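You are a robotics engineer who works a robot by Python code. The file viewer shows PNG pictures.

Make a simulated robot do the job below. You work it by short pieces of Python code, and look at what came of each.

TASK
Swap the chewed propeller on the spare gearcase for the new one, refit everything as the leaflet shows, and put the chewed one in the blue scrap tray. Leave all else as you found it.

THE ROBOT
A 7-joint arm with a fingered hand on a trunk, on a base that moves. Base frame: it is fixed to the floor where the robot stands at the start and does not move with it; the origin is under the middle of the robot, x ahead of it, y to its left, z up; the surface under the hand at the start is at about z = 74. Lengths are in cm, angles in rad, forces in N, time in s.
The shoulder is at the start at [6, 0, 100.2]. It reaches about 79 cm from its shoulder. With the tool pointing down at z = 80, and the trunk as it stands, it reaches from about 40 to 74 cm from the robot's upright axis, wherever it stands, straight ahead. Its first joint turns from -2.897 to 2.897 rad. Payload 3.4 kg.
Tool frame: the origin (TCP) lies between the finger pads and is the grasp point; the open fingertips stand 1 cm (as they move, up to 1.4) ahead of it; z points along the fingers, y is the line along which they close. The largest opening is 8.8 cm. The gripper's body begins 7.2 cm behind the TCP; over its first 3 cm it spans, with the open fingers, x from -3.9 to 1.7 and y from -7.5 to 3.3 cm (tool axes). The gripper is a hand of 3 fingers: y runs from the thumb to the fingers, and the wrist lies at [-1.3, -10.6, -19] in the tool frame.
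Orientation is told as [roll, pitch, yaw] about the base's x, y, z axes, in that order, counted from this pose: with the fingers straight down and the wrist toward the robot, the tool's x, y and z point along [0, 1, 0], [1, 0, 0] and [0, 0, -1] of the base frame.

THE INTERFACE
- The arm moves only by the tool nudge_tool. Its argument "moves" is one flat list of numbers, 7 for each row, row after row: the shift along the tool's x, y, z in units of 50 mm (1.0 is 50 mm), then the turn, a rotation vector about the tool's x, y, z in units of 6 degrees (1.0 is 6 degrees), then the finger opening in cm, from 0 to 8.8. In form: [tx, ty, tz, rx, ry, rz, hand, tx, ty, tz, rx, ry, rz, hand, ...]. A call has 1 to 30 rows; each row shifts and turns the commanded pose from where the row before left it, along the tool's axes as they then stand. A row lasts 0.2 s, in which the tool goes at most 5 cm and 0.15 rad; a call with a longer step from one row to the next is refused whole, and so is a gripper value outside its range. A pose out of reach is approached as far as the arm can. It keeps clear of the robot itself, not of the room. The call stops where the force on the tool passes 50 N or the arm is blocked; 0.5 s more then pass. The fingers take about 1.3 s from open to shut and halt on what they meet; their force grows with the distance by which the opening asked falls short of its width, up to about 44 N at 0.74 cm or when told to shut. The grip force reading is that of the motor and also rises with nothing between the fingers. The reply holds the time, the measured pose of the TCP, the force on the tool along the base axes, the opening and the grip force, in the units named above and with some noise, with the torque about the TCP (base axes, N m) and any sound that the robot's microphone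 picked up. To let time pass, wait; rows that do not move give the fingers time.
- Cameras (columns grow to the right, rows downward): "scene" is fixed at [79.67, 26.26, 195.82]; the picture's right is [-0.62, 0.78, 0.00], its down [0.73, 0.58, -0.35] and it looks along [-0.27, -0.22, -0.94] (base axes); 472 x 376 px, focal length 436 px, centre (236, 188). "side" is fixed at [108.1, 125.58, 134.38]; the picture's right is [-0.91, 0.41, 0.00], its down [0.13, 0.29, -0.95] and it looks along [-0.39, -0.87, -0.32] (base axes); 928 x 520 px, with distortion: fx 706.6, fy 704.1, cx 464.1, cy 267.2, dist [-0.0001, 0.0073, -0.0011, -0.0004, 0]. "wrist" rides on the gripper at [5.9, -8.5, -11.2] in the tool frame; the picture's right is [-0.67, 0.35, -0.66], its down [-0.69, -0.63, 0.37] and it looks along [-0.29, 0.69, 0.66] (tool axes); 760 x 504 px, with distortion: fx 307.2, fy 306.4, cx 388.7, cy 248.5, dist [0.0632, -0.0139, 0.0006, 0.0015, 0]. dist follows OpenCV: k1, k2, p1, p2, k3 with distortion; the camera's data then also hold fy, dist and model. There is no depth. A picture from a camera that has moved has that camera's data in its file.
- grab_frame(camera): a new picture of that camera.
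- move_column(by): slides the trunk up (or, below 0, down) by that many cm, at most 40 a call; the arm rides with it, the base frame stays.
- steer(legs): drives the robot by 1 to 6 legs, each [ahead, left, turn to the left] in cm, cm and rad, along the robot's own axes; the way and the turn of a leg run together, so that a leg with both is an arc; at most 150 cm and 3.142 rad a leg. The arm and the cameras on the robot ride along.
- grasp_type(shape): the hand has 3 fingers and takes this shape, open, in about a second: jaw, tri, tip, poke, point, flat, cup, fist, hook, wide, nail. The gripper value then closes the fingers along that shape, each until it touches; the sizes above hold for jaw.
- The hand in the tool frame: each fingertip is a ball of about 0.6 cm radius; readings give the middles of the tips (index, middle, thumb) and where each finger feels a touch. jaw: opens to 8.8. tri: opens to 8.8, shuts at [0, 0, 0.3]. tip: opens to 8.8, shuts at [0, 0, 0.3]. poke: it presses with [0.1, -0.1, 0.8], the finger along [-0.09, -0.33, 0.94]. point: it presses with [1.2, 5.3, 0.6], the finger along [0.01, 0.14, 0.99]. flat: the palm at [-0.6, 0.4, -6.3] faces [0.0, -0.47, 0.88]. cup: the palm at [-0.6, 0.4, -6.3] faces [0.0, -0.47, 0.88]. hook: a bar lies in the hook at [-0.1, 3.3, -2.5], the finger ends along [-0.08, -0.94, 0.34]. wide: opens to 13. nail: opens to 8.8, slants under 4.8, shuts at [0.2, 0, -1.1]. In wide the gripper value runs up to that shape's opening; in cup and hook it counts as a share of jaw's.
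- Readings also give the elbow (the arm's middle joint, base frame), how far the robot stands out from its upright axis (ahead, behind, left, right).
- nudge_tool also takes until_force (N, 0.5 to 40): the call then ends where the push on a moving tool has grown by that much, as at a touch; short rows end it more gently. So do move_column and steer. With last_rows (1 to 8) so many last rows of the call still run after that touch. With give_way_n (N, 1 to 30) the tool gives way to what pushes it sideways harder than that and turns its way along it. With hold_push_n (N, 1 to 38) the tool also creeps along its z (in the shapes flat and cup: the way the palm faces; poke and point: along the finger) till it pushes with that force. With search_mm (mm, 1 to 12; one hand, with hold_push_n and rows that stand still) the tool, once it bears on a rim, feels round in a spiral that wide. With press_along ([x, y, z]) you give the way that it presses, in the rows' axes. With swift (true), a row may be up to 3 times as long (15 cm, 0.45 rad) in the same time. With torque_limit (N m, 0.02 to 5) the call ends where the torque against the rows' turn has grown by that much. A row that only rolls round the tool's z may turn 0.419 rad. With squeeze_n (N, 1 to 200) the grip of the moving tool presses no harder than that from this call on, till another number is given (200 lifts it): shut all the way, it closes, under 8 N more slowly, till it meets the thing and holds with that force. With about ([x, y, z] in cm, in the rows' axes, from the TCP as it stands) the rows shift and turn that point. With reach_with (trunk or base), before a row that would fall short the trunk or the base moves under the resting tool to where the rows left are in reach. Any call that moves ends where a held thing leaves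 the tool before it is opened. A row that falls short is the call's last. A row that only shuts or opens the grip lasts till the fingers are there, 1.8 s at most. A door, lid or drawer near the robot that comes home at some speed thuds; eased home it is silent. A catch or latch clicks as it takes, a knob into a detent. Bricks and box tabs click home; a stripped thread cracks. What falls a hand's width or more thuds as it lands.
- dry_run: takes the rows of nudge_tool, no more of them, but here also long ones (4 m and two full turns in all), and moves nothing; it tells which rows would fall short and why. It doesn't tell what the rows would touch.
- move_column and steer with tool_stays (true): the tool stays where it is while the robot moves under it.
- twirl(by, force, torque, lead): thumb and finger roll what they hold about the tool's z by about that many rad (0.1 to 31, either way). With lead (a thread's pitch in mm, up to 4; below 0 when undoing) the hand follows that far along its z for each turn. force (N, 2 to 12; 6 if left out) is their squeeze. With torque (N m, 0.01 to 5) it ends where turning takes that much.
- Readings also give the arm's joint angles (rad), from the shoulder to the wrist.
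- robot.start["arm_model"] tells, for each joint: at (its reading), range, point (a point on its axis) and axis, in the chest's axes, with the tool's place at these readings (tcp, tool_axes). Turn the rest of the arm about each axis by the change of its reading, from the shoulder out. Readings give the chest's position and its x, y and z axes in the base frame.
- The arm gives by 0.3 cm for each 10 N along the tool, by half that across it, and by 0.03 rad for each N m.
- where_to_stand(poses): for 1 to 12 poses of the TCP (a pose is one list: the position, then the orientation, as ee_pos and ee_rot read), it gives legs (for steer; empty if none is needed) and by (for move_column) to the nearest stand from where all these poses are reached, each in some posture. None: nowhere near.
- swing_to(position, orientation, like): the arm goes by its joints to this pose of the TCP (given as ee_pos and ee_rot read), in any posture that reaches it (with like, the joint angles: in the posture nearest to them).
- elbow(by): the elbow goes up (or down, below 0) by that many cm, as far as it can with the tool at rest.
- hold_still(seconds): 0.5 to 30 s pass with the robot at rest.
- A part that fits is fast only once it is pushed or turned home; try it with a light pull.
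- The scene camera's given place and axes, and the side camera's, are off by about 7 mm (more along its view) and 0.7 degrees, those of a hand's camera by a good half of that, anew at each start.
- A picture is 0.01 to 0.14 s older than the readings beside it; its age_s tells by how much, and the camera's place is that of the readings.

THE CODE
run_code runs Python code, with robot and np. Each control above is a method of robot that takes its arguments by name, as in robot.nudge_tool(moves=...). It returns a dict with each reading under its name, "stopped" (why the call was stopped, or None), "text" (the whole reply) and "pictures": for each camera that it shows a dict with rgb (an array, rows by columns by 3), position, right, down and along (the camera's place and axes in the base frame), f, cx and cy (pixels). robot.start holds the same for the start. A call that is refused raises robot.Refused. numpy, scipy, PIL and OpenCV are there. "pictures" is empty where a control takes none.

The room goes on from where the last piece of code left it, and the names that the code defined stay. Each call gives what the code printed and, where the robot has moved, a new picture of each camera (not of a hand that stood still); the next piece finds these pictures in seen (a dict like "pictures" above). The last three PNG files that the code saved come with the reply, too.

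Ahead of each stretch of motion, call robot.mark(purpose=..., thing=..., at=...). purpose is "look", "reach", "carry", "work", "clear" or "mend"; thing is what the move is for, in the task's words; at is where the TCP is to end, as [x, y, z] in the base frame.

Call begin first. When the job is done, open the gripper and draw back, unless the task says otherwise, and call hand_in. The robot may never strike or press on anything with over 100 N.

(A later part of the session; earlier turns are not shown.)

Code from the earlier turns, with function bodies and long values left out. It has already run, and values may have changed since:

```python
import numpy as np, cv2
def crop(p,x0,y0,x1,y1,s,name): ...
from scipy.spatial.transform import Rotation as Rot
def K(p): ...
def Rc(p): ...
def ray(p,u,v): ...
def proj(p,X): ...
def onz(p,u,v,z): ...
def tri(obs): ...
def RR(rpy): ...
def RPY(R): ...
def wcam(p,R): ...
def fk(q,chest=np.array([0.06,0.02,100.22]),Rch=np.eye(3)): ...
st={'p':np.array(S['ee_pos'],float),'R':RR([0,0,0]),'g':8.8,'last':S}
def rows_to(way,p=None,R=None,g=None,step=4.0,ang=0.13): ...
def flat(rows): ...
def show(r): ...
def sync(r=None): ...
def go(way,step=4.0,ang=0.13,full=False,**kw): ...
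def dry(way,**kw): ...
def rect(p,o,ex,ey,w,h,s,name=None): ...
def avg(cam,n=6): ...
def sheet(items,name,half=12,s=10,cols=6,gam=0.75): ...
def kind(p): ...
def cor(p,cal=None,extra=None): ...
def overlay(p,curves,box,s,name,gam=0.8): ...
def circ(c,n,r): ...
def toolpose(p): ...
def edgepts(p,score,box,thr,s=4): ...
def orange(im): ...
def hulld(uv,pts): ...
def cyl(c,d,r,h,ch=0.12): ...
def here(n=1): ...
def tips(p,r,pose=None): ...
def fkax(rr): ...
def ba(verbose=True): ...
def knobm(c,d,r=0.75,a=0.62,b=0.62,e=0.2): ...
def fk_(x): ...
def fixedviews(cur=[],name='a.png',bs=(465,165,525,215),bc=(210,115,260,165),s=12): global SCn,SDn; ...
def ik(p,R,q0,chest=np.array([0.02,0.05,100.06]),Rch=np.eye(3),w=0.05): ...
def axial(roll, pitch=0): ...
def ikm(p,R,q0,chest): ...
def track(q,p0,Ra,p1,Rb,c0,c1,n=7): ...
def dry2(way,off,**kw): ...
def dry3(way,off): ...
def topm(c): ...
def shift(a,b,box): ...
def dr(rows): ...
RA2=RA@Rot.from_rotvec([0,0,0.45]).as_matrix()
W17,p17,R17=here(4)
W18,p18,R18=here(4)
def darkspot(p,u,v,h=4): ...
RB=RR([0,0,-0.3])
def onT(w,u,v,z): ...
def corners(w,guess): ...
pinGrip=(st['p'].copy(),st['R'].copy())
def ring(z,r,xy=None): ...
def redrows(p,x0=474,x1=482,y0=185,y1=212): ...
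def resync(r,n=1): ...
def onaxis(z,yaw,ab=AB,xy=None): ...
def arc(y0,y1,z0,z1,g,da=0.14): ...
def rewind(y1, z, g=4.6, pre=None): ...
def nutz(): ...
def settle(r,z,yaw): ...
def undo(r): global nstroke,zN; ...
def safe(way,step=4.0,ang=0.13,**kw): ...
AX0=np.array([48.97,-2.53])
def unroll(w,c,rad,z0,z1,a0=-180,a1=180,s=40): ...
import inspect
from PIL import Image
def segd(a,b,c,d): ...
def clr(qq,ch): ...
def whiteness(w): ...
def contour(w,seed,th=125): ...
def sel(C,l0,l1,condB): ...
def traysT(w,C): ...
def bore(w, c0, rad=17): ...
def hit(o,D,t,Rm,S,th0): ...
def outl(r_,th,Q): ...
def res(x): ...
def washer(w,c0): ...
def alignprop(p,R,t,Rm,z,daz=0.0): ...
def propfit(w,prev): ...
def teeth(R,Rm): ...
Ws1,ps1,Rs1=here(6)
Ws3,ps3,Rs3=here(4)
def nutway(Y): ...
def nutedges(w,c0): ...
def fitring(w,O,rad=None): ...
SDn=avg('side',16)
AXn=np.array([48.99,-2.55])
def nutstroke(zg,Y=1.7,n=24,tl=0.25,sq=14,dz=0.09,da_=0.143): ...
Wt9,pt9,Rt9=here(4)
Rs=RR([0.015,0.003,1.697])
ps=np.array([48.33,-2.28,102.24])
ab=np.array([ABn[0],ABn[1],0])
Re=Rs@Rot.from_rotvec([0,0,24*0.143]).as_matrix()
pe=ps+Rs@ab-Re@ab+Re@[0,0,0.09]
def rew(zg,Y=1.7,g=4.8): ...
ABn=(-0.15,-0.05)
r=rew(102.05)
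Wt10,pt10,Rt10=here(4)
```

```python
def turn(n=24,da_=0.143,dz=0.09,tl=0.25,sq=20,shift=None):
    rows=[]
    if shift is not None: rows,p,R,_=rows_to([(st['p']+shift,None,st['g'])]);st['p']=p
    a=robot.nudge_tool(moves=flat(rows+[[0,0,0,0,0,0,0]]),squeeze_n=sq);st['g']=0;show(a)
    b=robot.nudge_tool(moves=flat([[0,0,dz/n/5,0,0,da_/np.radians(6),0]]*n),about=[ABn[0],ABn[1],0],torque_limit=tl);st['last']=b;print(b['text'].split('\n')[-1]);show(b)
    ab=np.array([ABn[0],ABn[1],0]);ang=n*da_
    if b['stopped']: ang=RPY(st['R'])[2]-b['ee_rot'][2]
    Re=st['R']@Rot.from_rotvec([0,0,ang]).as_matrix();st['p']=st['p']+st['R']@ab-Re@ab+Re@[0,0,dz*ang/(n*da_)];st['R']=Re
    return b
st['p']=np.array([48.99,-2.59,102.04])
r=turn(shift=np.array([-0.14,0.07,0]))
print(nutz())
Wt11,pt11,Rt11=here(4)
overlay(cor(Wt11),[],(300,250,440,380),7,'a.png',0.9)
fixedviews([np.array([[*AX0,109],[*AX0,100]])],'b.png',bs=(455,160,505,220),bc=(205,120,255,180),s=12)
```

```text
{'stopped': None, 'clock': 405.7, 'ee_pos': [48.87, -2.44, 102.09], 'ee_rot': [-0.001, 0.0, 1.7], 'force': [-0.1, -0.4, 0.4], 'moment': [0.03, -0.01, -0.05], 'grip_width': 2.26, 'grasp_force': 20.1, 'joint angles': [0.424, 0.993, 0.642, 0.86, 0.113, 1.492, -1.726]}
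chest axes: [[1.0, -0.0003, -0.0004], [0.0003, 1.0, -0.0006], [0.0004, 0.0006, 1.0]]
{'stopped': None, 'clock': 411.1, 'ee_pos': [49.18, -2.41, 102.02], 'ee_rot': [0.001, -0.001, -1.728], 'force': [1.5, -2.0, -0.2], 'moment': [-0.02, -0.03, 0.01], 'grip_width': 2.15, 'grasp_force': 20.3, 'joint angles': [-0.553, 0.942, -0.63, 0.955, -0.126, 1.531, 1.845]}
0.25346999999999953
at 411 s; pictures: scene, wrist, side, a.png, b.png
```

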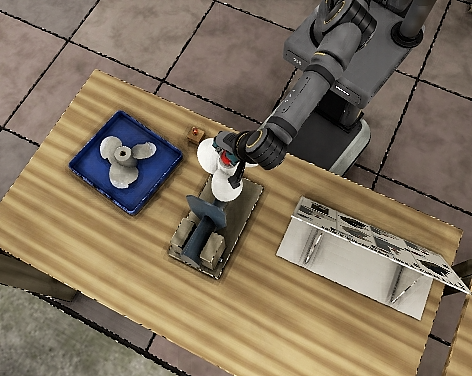

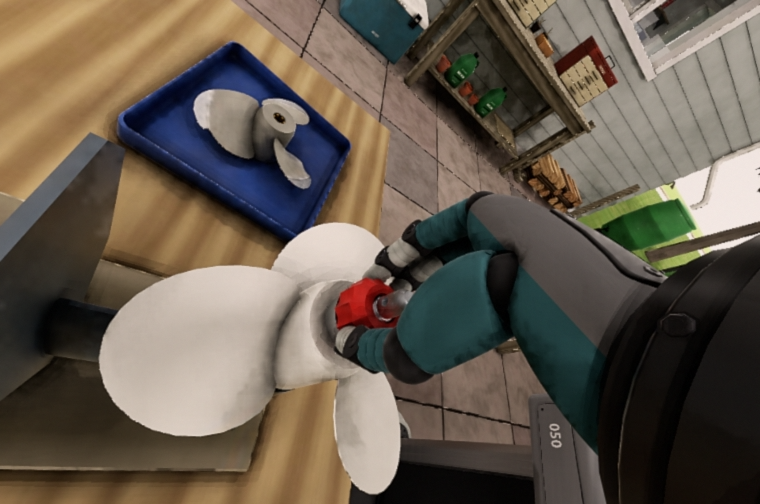

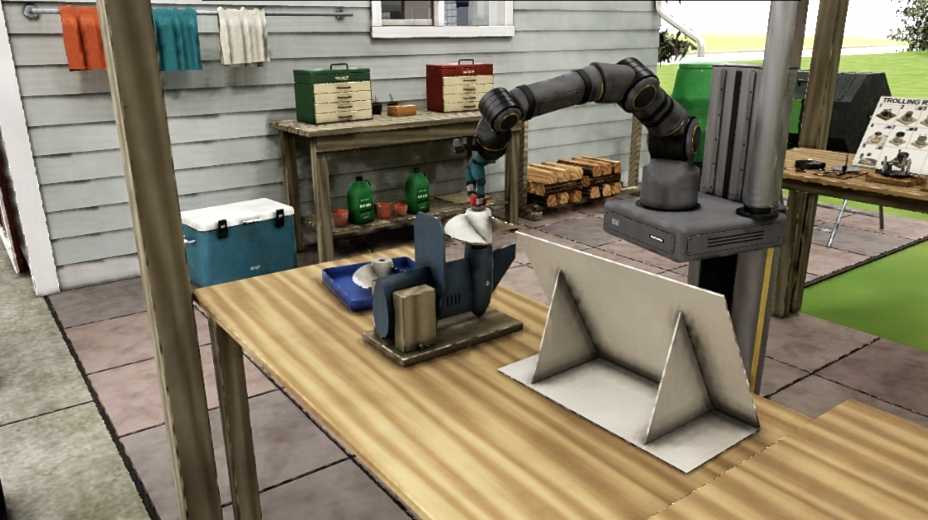

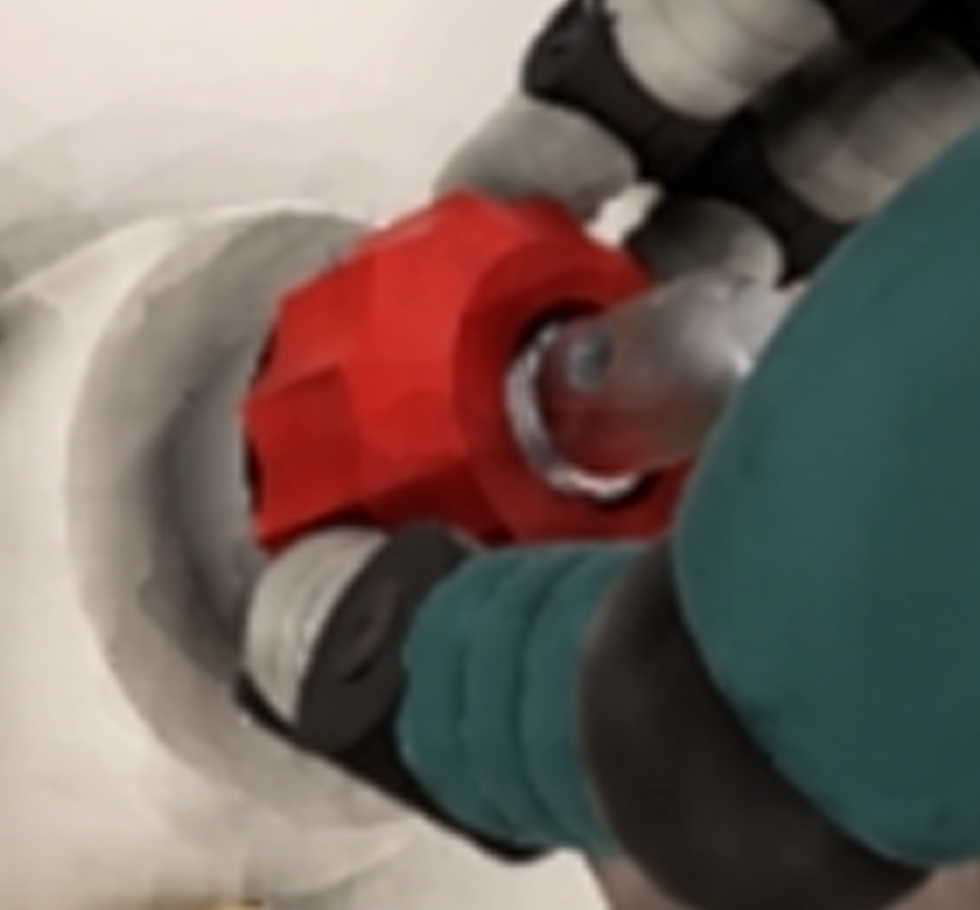

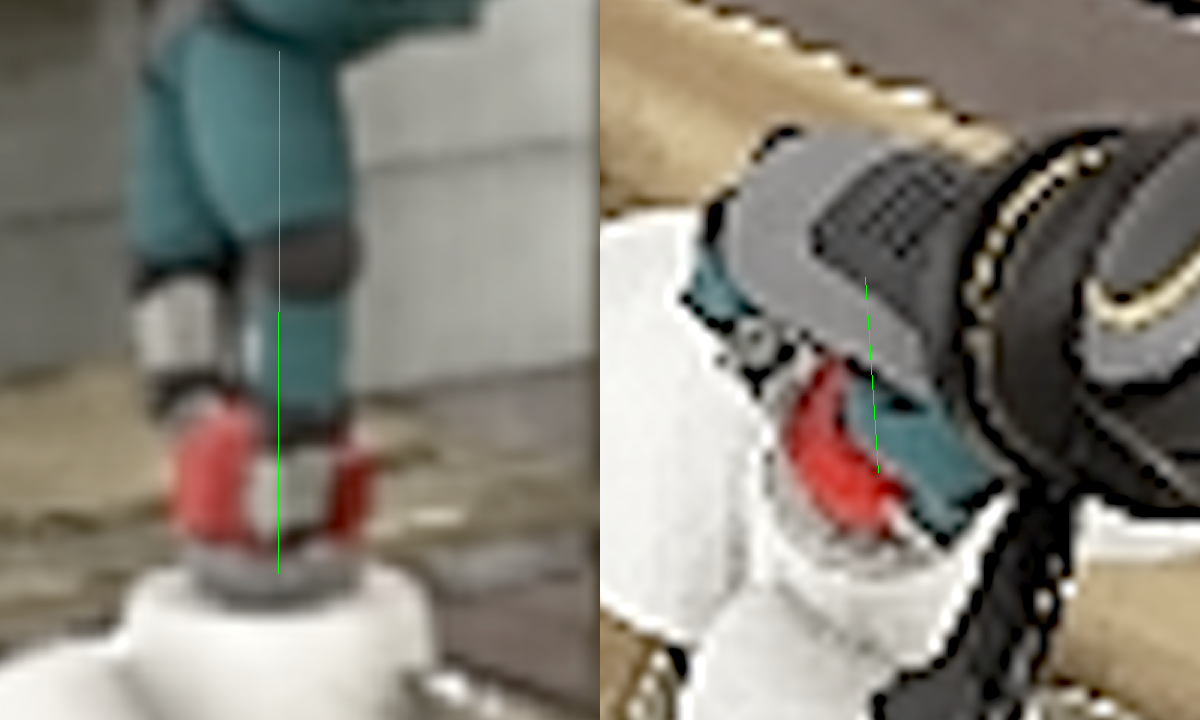

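```python
r=rew(101.9);print('rise',nutz(),st['p'])
err=st['p']-np.array(r['ee_pos']);print(err)
if np.linalg.norm(err[:2])<0.25:
    r=turn(tl=0.25,sq=22)
    print(nutz())
Wt12,pt12,Rt12=here(4)
overlay(cor(Wt12),[],(300,250,440,380),7,'a.png',0.9)
fixedviews([np.array([[*AX0,109],[*AX0,100]])],'b.png',bs=(455,160,505,220),bc=(205,120,255,180),s=12)
```

```text
{'stopped': None, 'clock': 415.2, 'ee_pos': [48.74, -2.47, 102.04], 'ee_rot': [-0.001, -0.003, 1.702], 'force': [-0.5, -0.1, 0.8], 'moment': [0.01, 0.01, -0.01], 'grip_width': 4.79, 'grasp_force': 0.1, 'joint angles': [0.422, 0.998, 0.642, 0.853, 0.113, 1.497, -1.726]}
rise 0.26411999999999586 [ 48.835  -2.52  101.9  ]
[ 0.095 -0.05  -0.14 ]
{'stopped': None, 'clock': 417.9, 'ee_pos': [48.73, -2.49, 102.05], 'ee_rot': [0.001, -0.003, 1.702], 'force': [3.4, -1.3, -0.1], 'moment': [0.01, -0.05, 0.0], 'grip_width': 2.44, 'grasp_force': 21.8, 'joint angles': [0.426, 0.993, 0.644, 0.86, 0.115, 1.494, -1.726]}
chest axes: [[1.0, -0.0003, -0.0001], [0.0003, 1.0, -0.0009], [0.0001, 0.0009, 1.0]]
{'stopped': None, 'clock': 423.5, 'ee_pos': [48.96, -2.35, 101.98], 'ee_rot': [-0.001, 0.002, -1.728], 'force': [-2.1, 0.1, 0.0], 'moment': [0.0, -0.01, 0.06], 'grip_width': 2.22, 'grasp_force': 15.3, 'joint angles': [-0.553, 0.932, -0.623, 0.969, -0.133, 1.525, 1.848]}
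0.07880999999999491
at 424 s; pictures: scene, wrist, side, a.png, b.png
```

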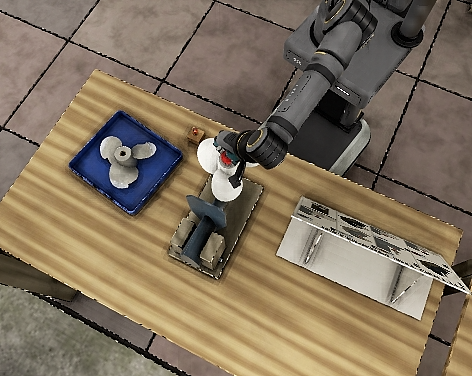

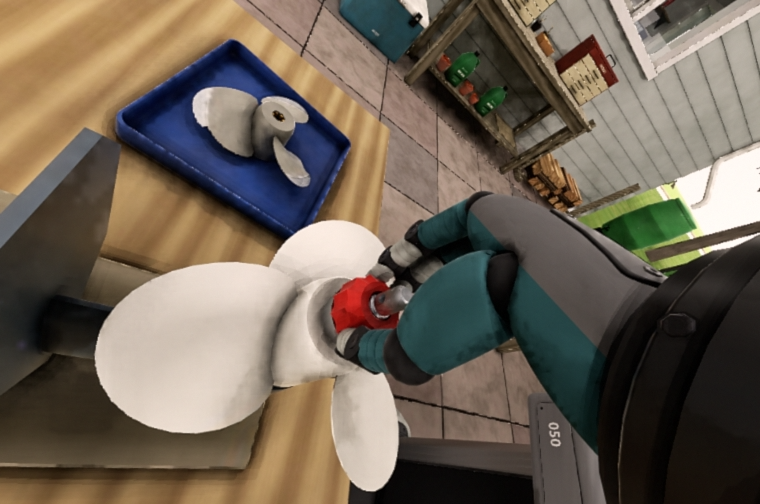

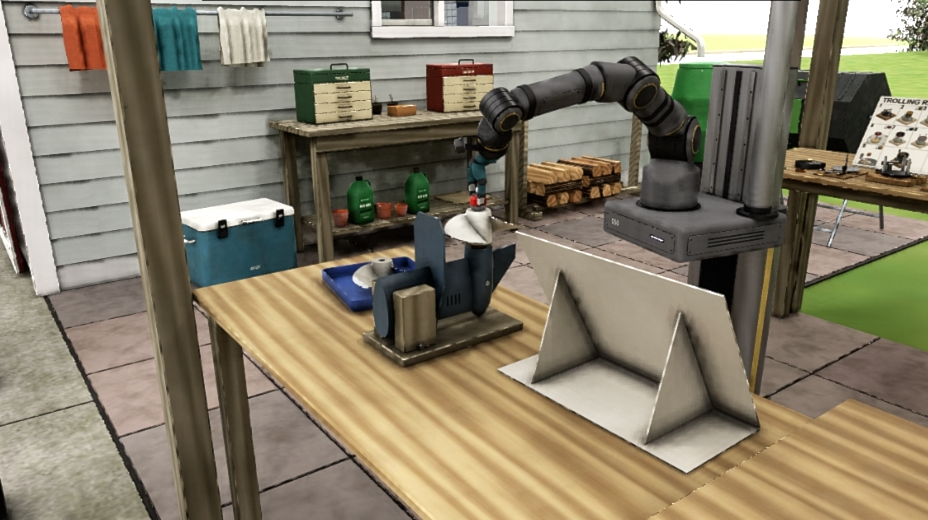

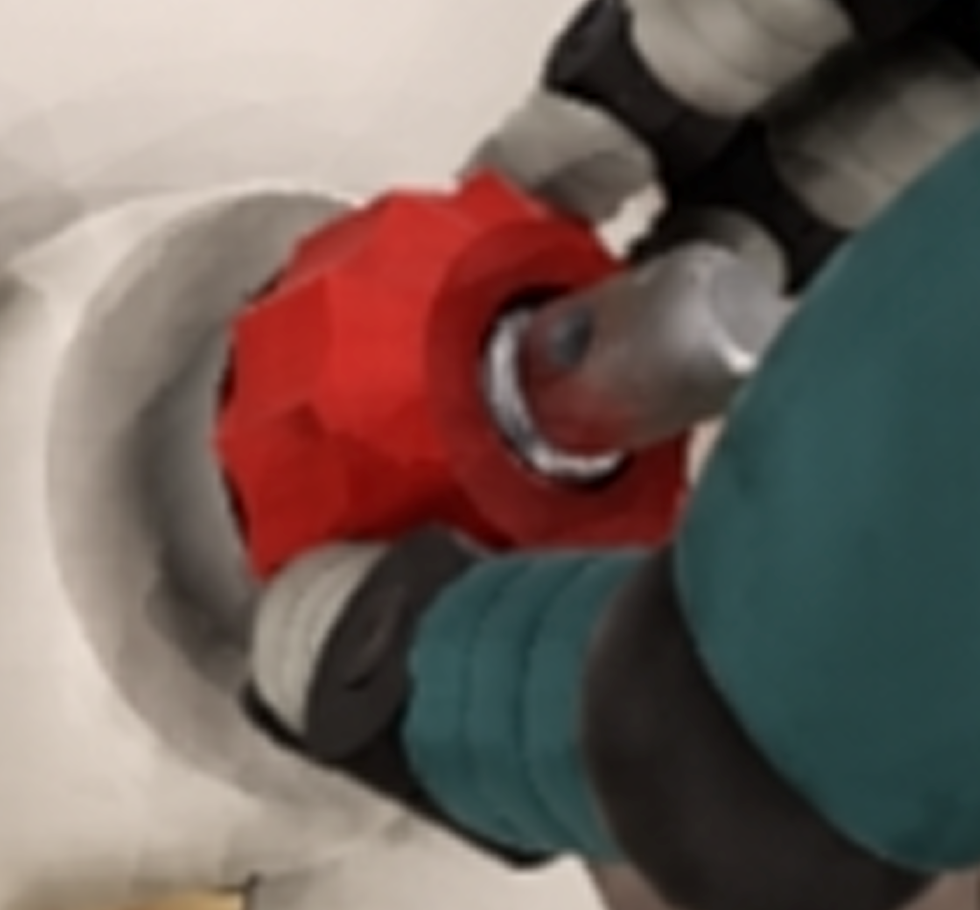

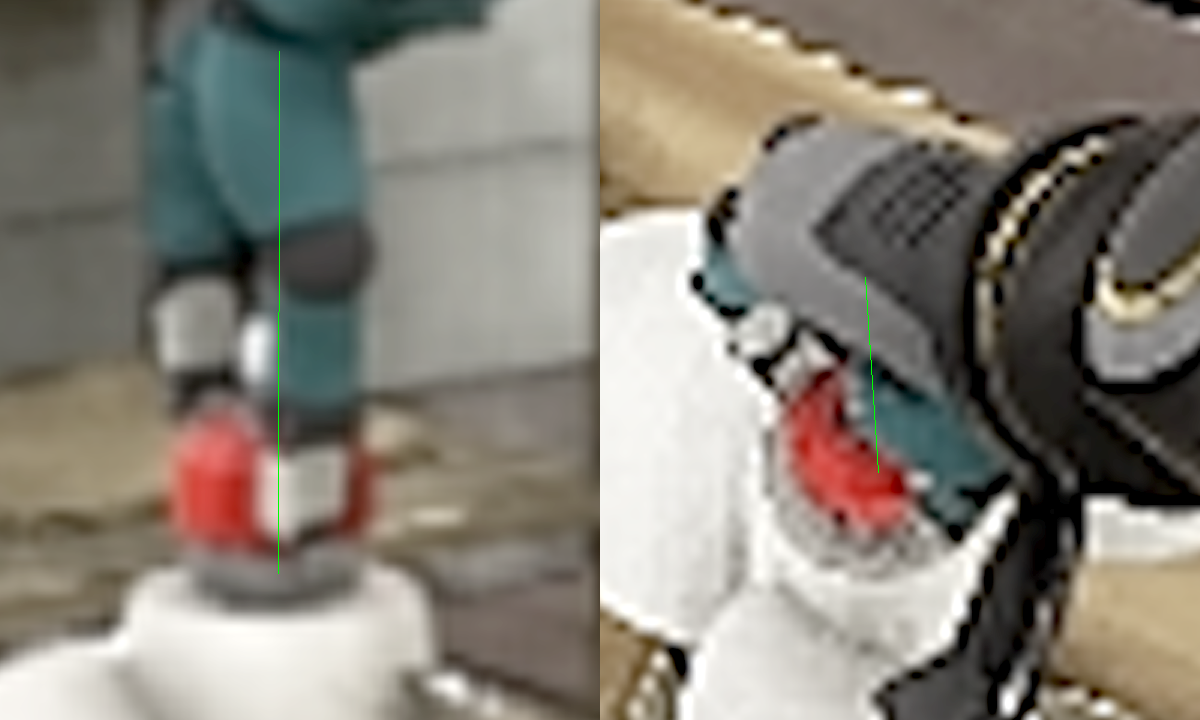

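```python
st['p']=st['p']+[-0.08,0.06,0.14]
r=rew(101.85);print('rise',nutz(),st['p'])
err=st['p']-np.array(r['ee_pos']);print(err)
if np.linalg.norm(err[:2])<0.25:
    r=turn(tl=0.25,sq=25,dz=0.06)
    print(nutz())
Wt13,pt13,Rt13=here(4)
overlay(cor(Wt13),[],(300,250,440,380),7,'a.png',0.9)
fixedviews([np.array([[*AX0,109],[*AX0,100]])],'b.png',bs=(455,160,505,220),bc=(205,120,255,180),s=12)
```

```text
{'stopped': None, 'clock': 427.6, 'ee_pos': [48.72, -2.34, 101.91], 'ee_rot': [-0.004, -0.007, 1.706], 'force': [1.5, -0.3, 0.0], 'moment': [-0.01, -0.03, 0.04], 'grip_width': 4.64, 'grasp_force': 0.1, 'joint angles': [0.433, 0.997, 0.654, 0.866, 0.11, 1.492, -1.731]}
rise 0.036209999999997335 [ 48.835  -2.52  101.85 ]
[ 0.115 -0.18  -0.06 ]
{'stopped': None, 'clock': 429.5, 'ee_pos': [48.7, -2.38, 101.9], 'ee_rot': [-0.002, -0.007, 1.706], 'force': [-1.4, -0.2, -0.1], 'moment': [0.0, 0.04, -0.01], 'grip_width': 2.16, 'grasp_force': 25.0, 'joint angles': [0.433, 0.998, 0.654, 0.864, 0.11, 1.494, -1.73]}
stopped in row 11: the torque grew by the amount asked; the commanded pose is now the measured one
{'stopped': 'stopped in row 11: the torque grew by the amount asked; the commanded pose is now the measured one', 'clock': 432.5, 'ee_pos': [48.94, -2.09, 101.76], 'ee_rot': [0.008, -0.005, 0.346], 'force': [-0.6, 2.5, 0.5], 'moment': [0.02, -0.04, 0.25], 'grip_width': 2.02, 'grasp_force': 25.1, 'joint angles': [0.353, 0.4, 0.36, 1.733, 0.267, 0.443, -0.611]}
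code62:3: RuntimeWarning: invalid value encountered in scalar divide
  im=p['rgb'][y0:y1,x0:x1].astype(float);s=(im[...,0]-(im[...,1]+im[...,2])/2).mean(1);s=np.clip(s-25,0,None);return round(float((s*np.arange(y0,y1)).sum()/s.sum()),2)
nan
at 432 s; pictures: scene, wrist, side, a.png, b.png
```

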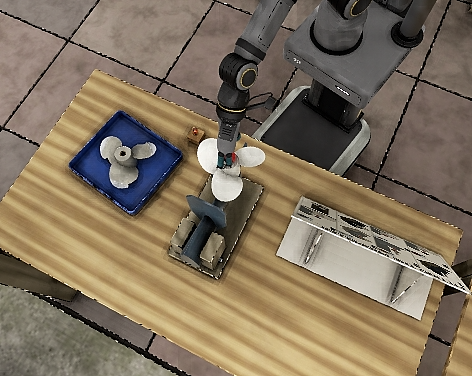

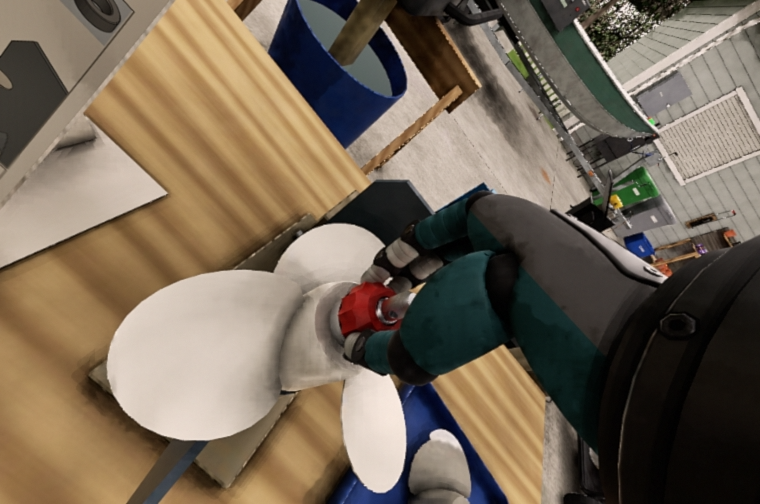

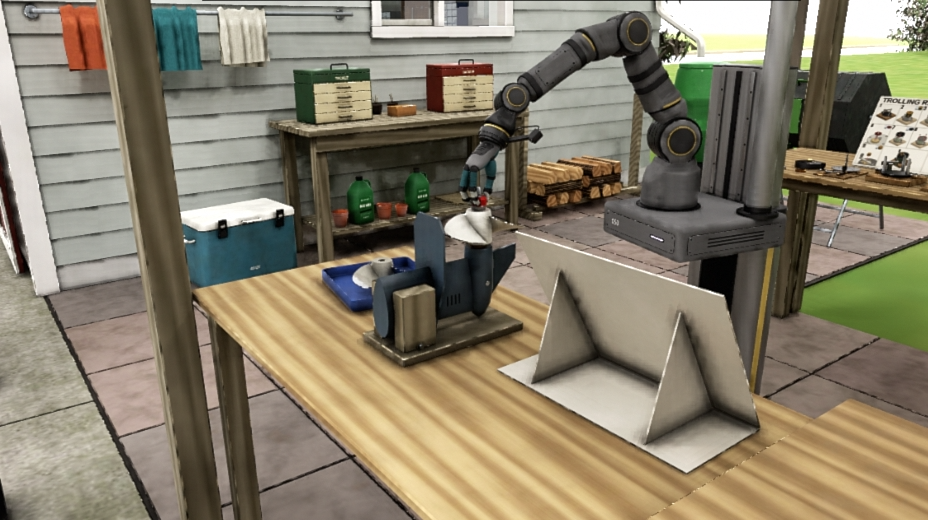

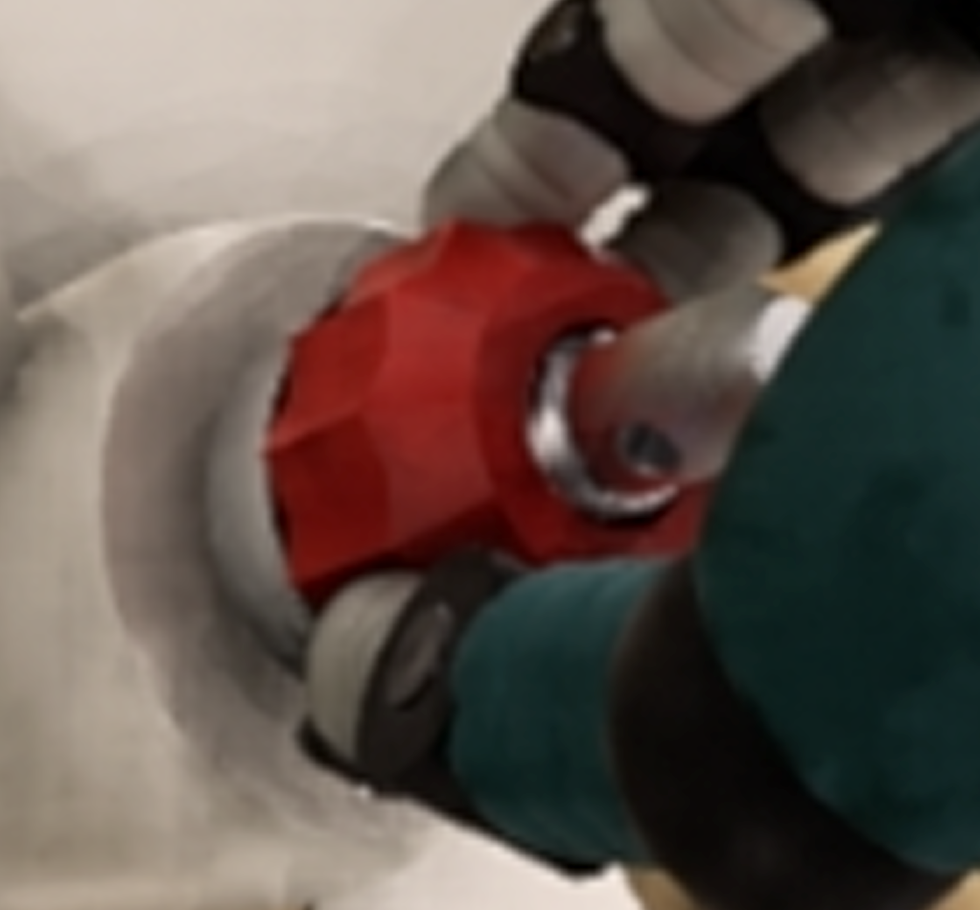

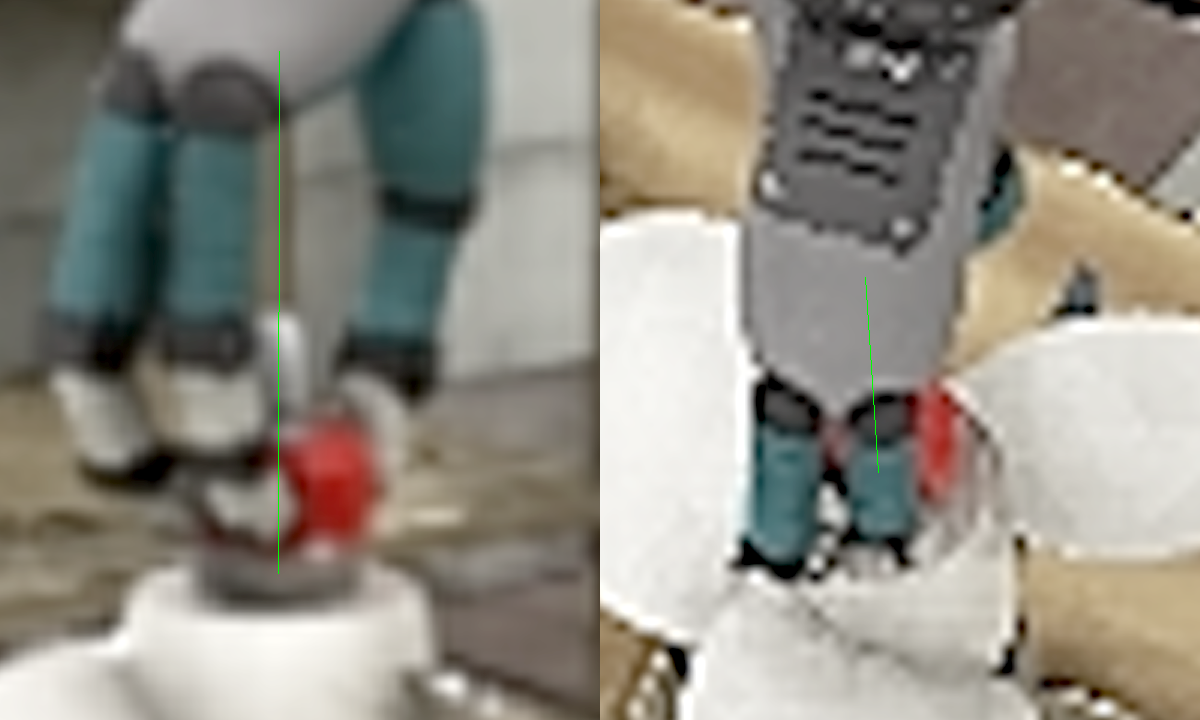

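```python
sync(r)
r=robot.nudge_tool(moves=flat([[0,0,0,0,0,0,0]]+[[0,0,0,0,0,0.04/np.radians(6),0]]*8),about=[-0.4,-0.1,0],torque_limit=0.2,squeeze_n=36);print(r['text']);sync(r)
Wt14,pt14,Rt14=here(4)
a=overlay(cor(Wt13),[],(320,260,430,360),7,None,0.8);b=overlay(cor(Wt14),[],(320,260,430,360),7,None,0.8)
Image.fromarray(np.hstack([a,b])).save('a.png')
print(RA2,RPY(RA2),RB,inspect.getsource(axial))
```

```text
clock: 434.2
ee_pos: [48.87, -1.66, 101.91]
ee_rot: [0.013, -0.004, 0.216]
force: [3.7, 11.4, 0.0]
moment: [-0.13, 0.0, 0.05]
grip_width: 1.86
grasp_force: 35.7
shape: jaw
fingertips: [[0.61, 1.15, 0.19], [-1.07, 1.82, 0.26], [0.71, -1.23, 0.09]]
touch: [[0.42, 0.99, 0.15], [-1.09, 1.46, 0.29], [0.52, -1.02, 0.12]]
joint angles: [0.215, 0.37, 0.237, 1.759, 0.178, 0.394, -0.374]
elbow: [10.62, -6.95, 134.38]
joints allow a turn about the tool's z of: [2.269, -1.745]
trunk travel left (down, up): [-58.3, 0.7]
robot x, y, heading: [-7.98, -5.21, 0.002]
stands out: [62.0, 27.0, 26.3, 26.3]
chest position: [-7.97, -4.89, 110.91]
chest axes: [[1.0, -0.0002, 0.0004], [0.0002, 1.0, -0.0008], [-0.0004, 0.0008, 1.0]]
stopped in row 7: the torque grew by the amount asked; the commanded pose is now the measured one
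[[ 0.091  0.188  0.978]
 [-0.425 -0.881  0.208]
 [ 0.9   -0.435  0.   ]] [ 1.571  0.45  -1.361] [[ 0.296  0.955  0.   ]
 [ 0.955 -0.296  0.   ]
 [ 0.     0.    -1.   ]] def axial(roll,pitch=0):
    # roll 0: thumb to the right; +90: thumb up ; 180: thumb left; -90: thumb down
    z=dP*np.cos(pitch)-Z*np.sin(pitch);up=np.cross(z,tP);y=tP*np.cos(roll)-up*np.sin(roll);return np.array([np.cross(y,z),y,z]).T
at 434 s; pictures: scene, wrist, side, a.png
```

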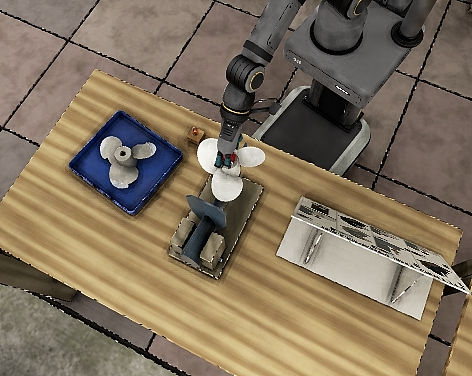

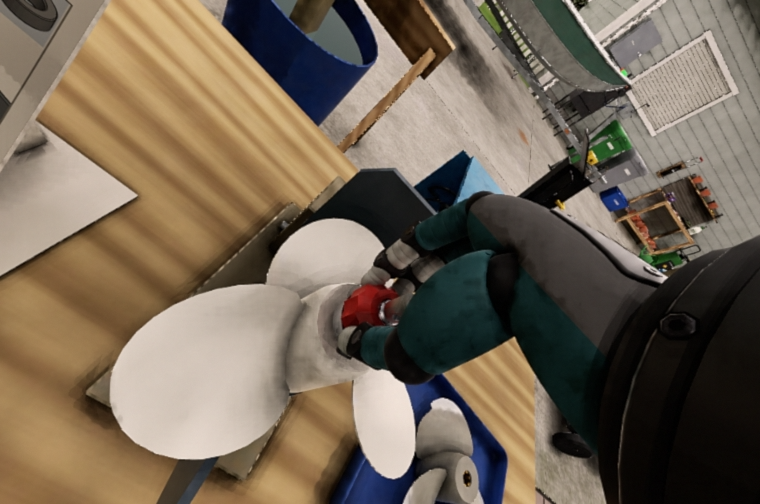

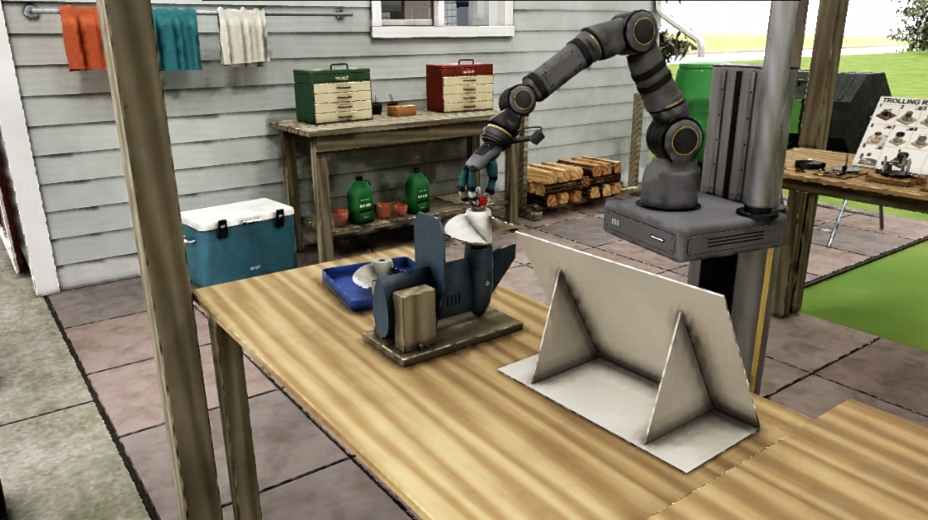

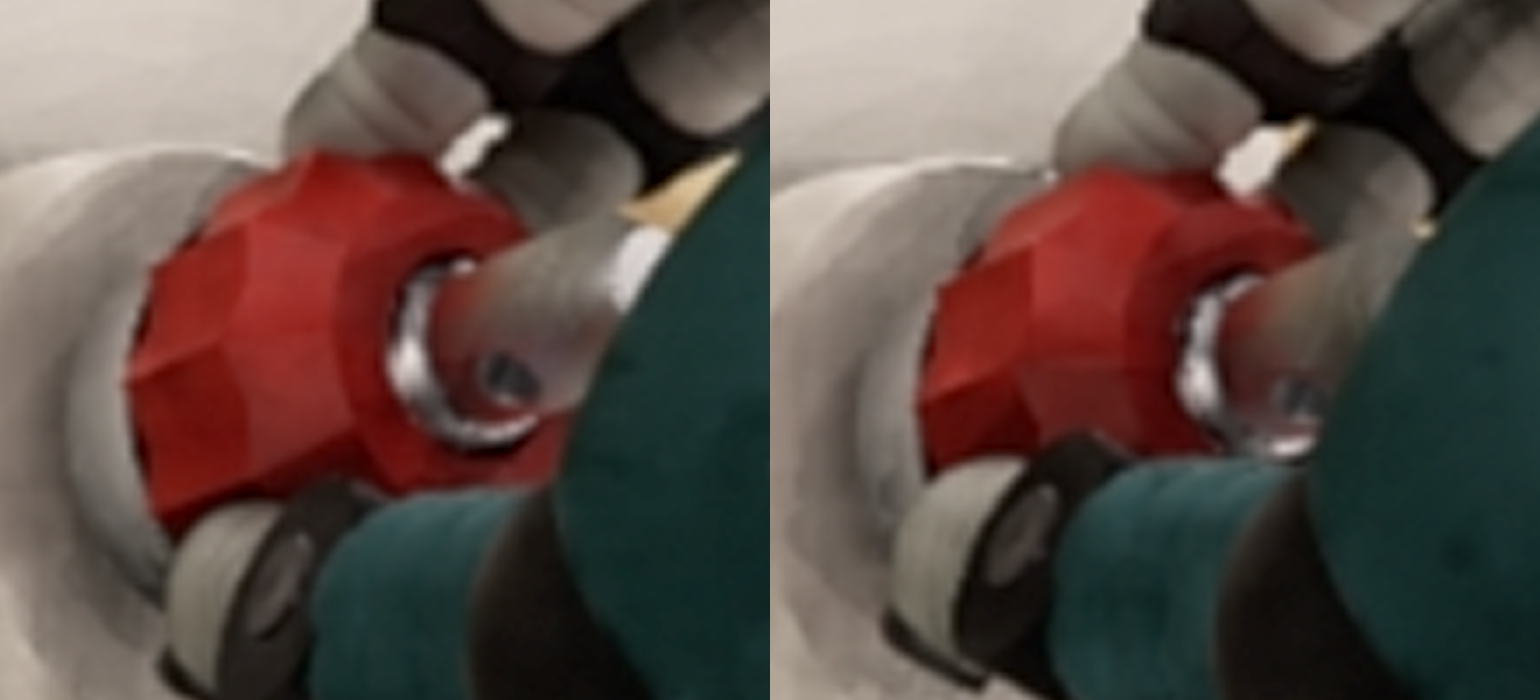

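```python
robot.mark(purpose='clear',thing='red nut',at=[48.9,-2.3,107])
p0=st['p'].copy()
r=go([(None,None,5.2)],squeeze_n=14)
robot.mark(purpose='reach',thing='cross pin',at=list(pinGrip[0]))
pg=pinGrip[0]
r=safe([([48.9,-2.3,107.2],[0,0,0.18],5.2),([45.5,-11,114],[0,0,-0.05],4.2),([pg[0],pg[1],120],RB,3.2)])
print('nut rise',nutz())
fixedviews([np.array([[*AX0,109],[*AX0,100]])],'b.png',bs=(455,170,505,230),bc=(205,120,255,180),s=12)
S0=robot.start['pictures']['side']
a=overlay(cor(S0),[],(455,170,505,250),10,None,0.7);b=overlay(cor(SDn),[],(455,170,505,250),10,None,0.7);Image.fromarray(np.hstack([a,b])).save('a.png')
r=robot.move_column(by=-36);print(r['text']);st['p']=st['p']-[0,0,36]
Wp1,pp1,Rp1=here(6);print(pp1)
overlay(cor(Wp1),[ring(79.55,0.72,[41.3,-22.7])],(270,250,420,390),7,'c.png',1.0)
```

```text
{'stopped': None, 'clock': 436.7, 'ee_pos': [48.98, -1.64, 101.86], 'ee_rot': [0.011, -0.007, 0.209], 'force': [0.5, -0.4, -0.2], 'moment': [0.0, 0.02, 0.02], 'grip_width': 5.12, 'grasp_force': 0.1, 'joint angles': [0.204, 0.37, 0.229, 1.759, 0.171, 0.387, -0.36]}
{'stopped': None, 'clock': 439.8, 'ee_pos': [41.33, -22.95, 120.07], 'ee_rot': [0.0, -0.004, -0.306], 'force': [0.4, 0.6, 0.2], 'moment': [0.01, -0.02, 0.03], 'grip_width': 3.34, 'grasp_force': 0.2, 'joint angles': [0.394, 0.073, -0.063, 1.536, 0.12, 0.892, -0.194]}
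nut rise 0.10436999999999588
clock: 444.8
ee_pos: [41.41, -22.89, 84.12]
ee_rot: [0.0, -0.004, -0.306]
force: [0.6, -0.9, 0.4]
moment: [0.0, -0.02, 0.02]
grip_width: 3.34
grasp_force: 0.1
shape: jaw
fingertips: [[0.58, 2.23, 0.29], [-0.9, 2.21, 0.35], [0.06, -2.22, 0.15]]
joint angles: [0.422, 0.075, -0.033, 1.534, 0.117, 0.892, -0.19]
elbow: [2.9, -7.27, 100.66]
trunk travel left (down, up): [-22.3, 36.7]
robot x, y, heading: [-7.98, -5.22, 0.002]
stands out: [54.3, 27.0, 26.3, 26.3]
chest position: [-7.85, -5.0, 74.93]
chest axes: [[1.0, -0.0003, 0.0004], [0.0003, 1.0, -0.0003], [-0.0004, 0.0003, 1.0]]
[ 41.503 -22.963  84.022]
at 445 s; pictures: scene, wrist, side, b.png, a.png, c.png
```

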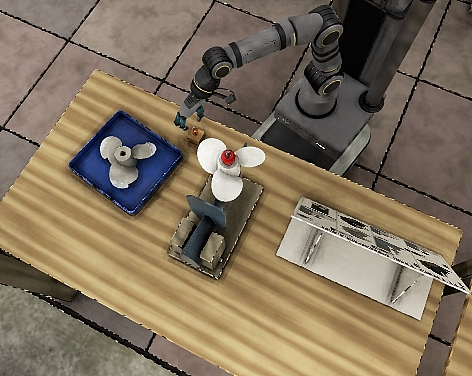

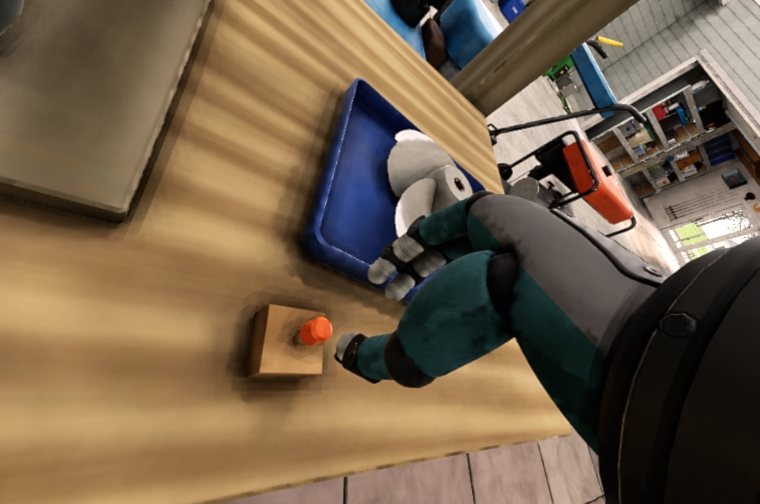

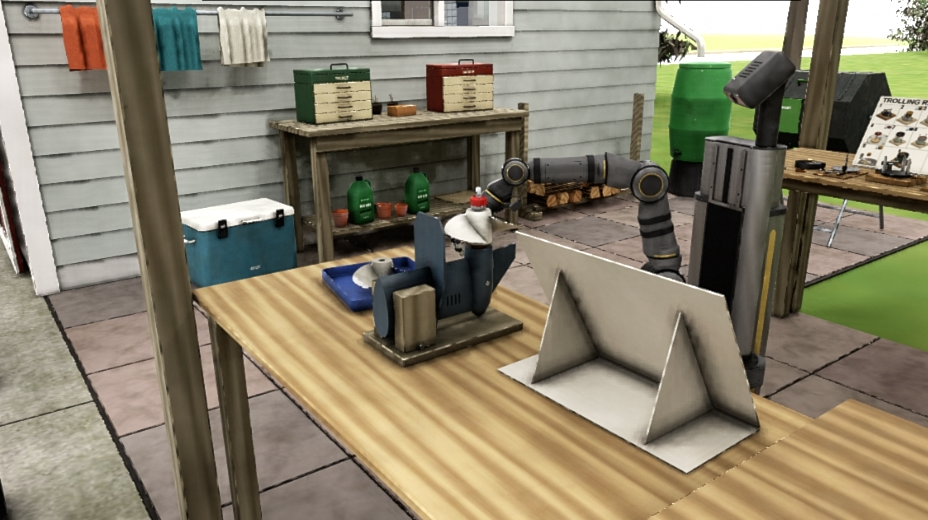

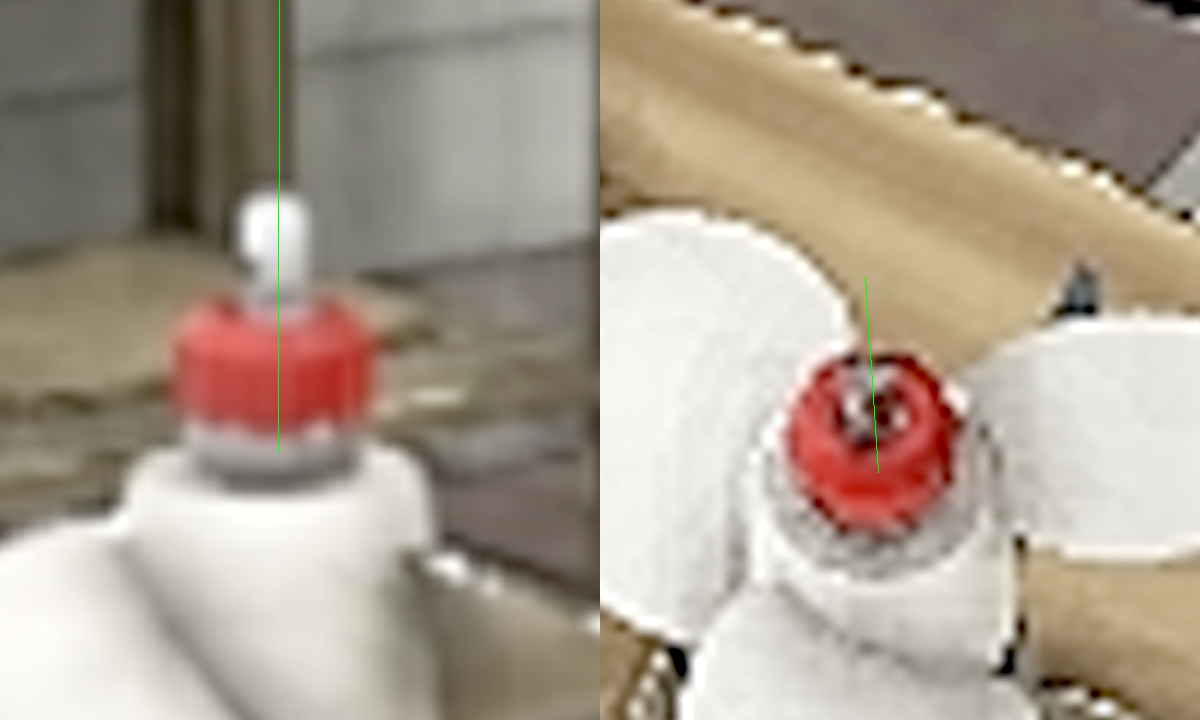

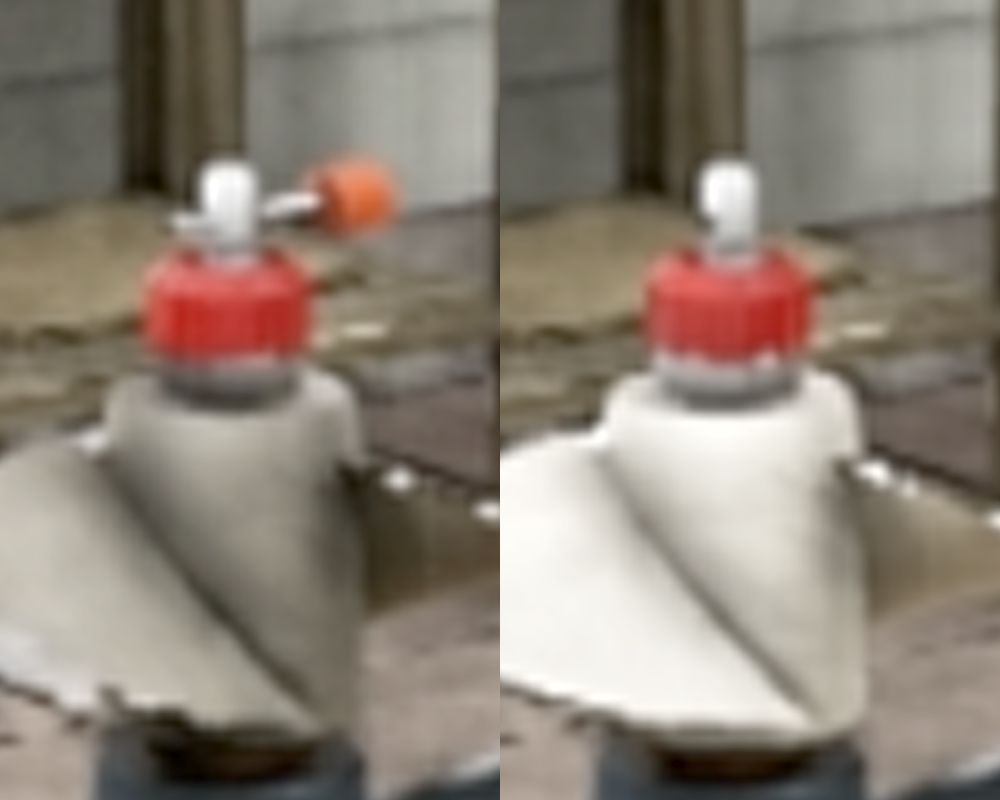

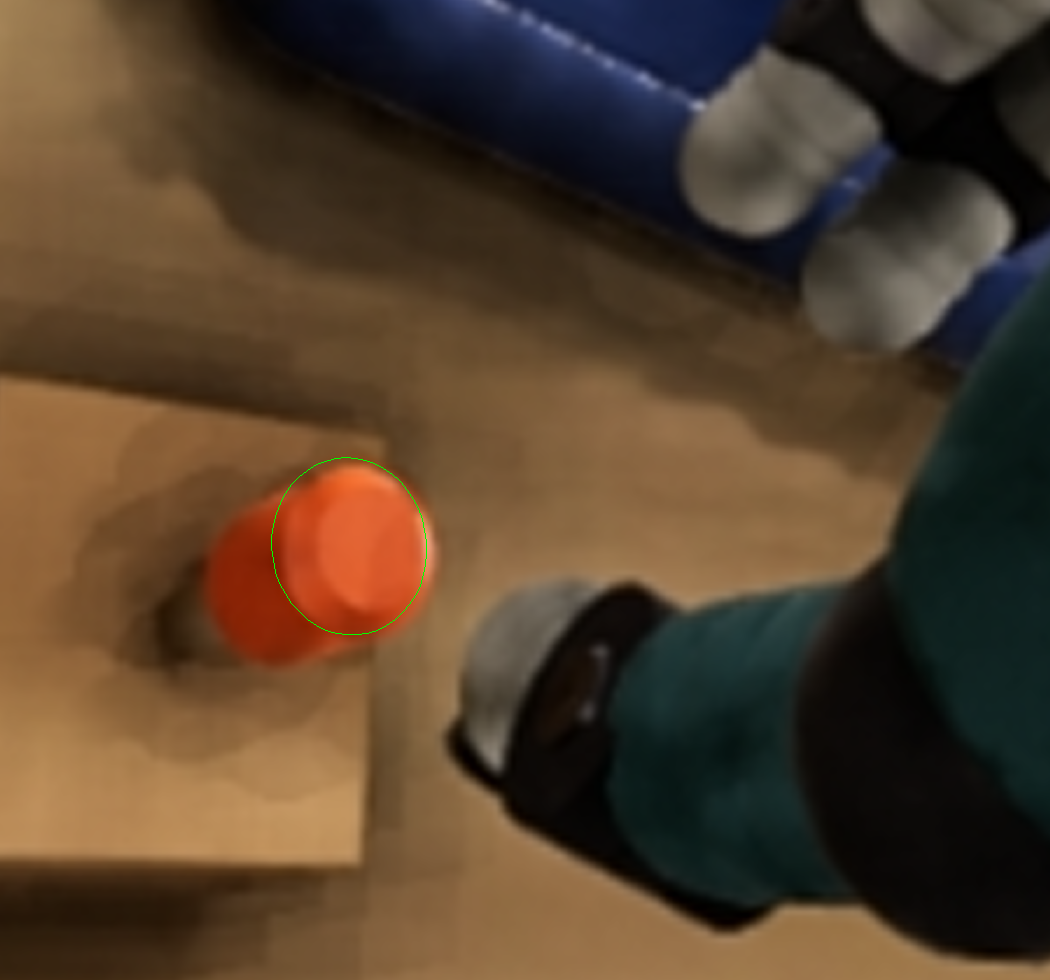

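```python
a=overlay(cor(Ws3),[],(165,100,265,220),5,None,1.0);b=overlay(cor(W17),[],(290,250,410,370),5,None,0.9);c=overlay(cor(W18),[],(290,250,410,370),5,None,0.9)
Image.fromarray(np.hstack([a,b,c])).save('a.png')
print(toolpose(W17)[0],toolpose(W18)[0],RPY(toolpose(W18)[1]))
print(tri([(cor(Wp1),270+375/7,250+545/7),(cor(Ws3),218,135),(cor(Ws1),196,190)]))
for k in range(19,28):
    if 'W%d'%k in globals(): print(k,toolpose(globals()['W%d'%k])[0],RPY(toolpose(globals()['W%d'%k])[1]))
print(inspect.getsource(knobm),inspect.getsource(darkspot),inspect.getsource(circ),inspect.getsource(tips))
```

```text
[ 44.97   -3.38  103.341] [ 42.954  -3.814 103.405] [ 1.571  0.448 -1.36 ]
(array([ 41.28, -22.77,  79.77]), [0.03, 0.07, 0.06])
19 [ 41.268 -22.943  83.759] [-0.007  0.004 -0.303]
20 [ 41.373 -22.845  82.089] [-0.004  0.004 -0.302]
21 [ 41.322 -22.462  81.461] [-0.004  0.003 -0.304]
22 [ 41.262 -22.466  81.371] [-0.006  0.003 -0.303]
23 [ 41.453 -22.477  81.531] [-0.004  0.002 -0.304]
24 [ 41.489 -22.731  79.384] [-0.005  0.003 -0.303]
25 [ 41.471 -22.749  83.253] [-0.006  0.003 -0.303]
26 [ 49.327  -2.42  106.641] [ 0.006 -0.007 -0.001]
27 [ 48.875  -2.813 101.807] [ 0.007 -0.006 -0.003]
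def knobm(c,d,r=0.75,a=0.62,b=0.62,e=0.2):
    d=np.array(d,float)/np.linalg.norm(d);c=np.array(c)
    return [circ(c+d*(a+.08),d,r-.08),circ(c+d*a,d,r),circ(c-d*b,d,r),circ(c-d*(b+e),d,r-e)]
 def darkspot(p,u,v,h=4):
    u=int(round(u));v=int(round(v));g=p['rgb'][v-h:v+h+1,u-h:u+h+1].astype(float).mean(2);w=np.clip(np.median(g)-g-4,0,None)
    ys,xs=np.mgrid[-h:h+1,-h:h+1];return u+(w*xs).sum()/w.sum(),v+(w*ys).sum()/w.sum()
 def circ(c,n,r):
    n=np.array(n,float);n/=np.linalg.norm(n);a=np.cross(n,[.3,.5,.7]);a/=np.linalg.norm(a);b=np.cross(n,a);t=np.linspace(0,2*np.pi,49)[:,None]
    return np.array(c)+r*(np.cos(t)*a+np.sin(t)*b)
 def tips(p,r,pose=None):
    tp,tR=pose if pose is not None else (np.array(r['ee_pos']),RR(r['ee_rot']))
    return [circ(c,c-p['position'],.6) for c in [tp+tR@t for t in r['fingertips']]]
at 445 s; pictures: a.png
```

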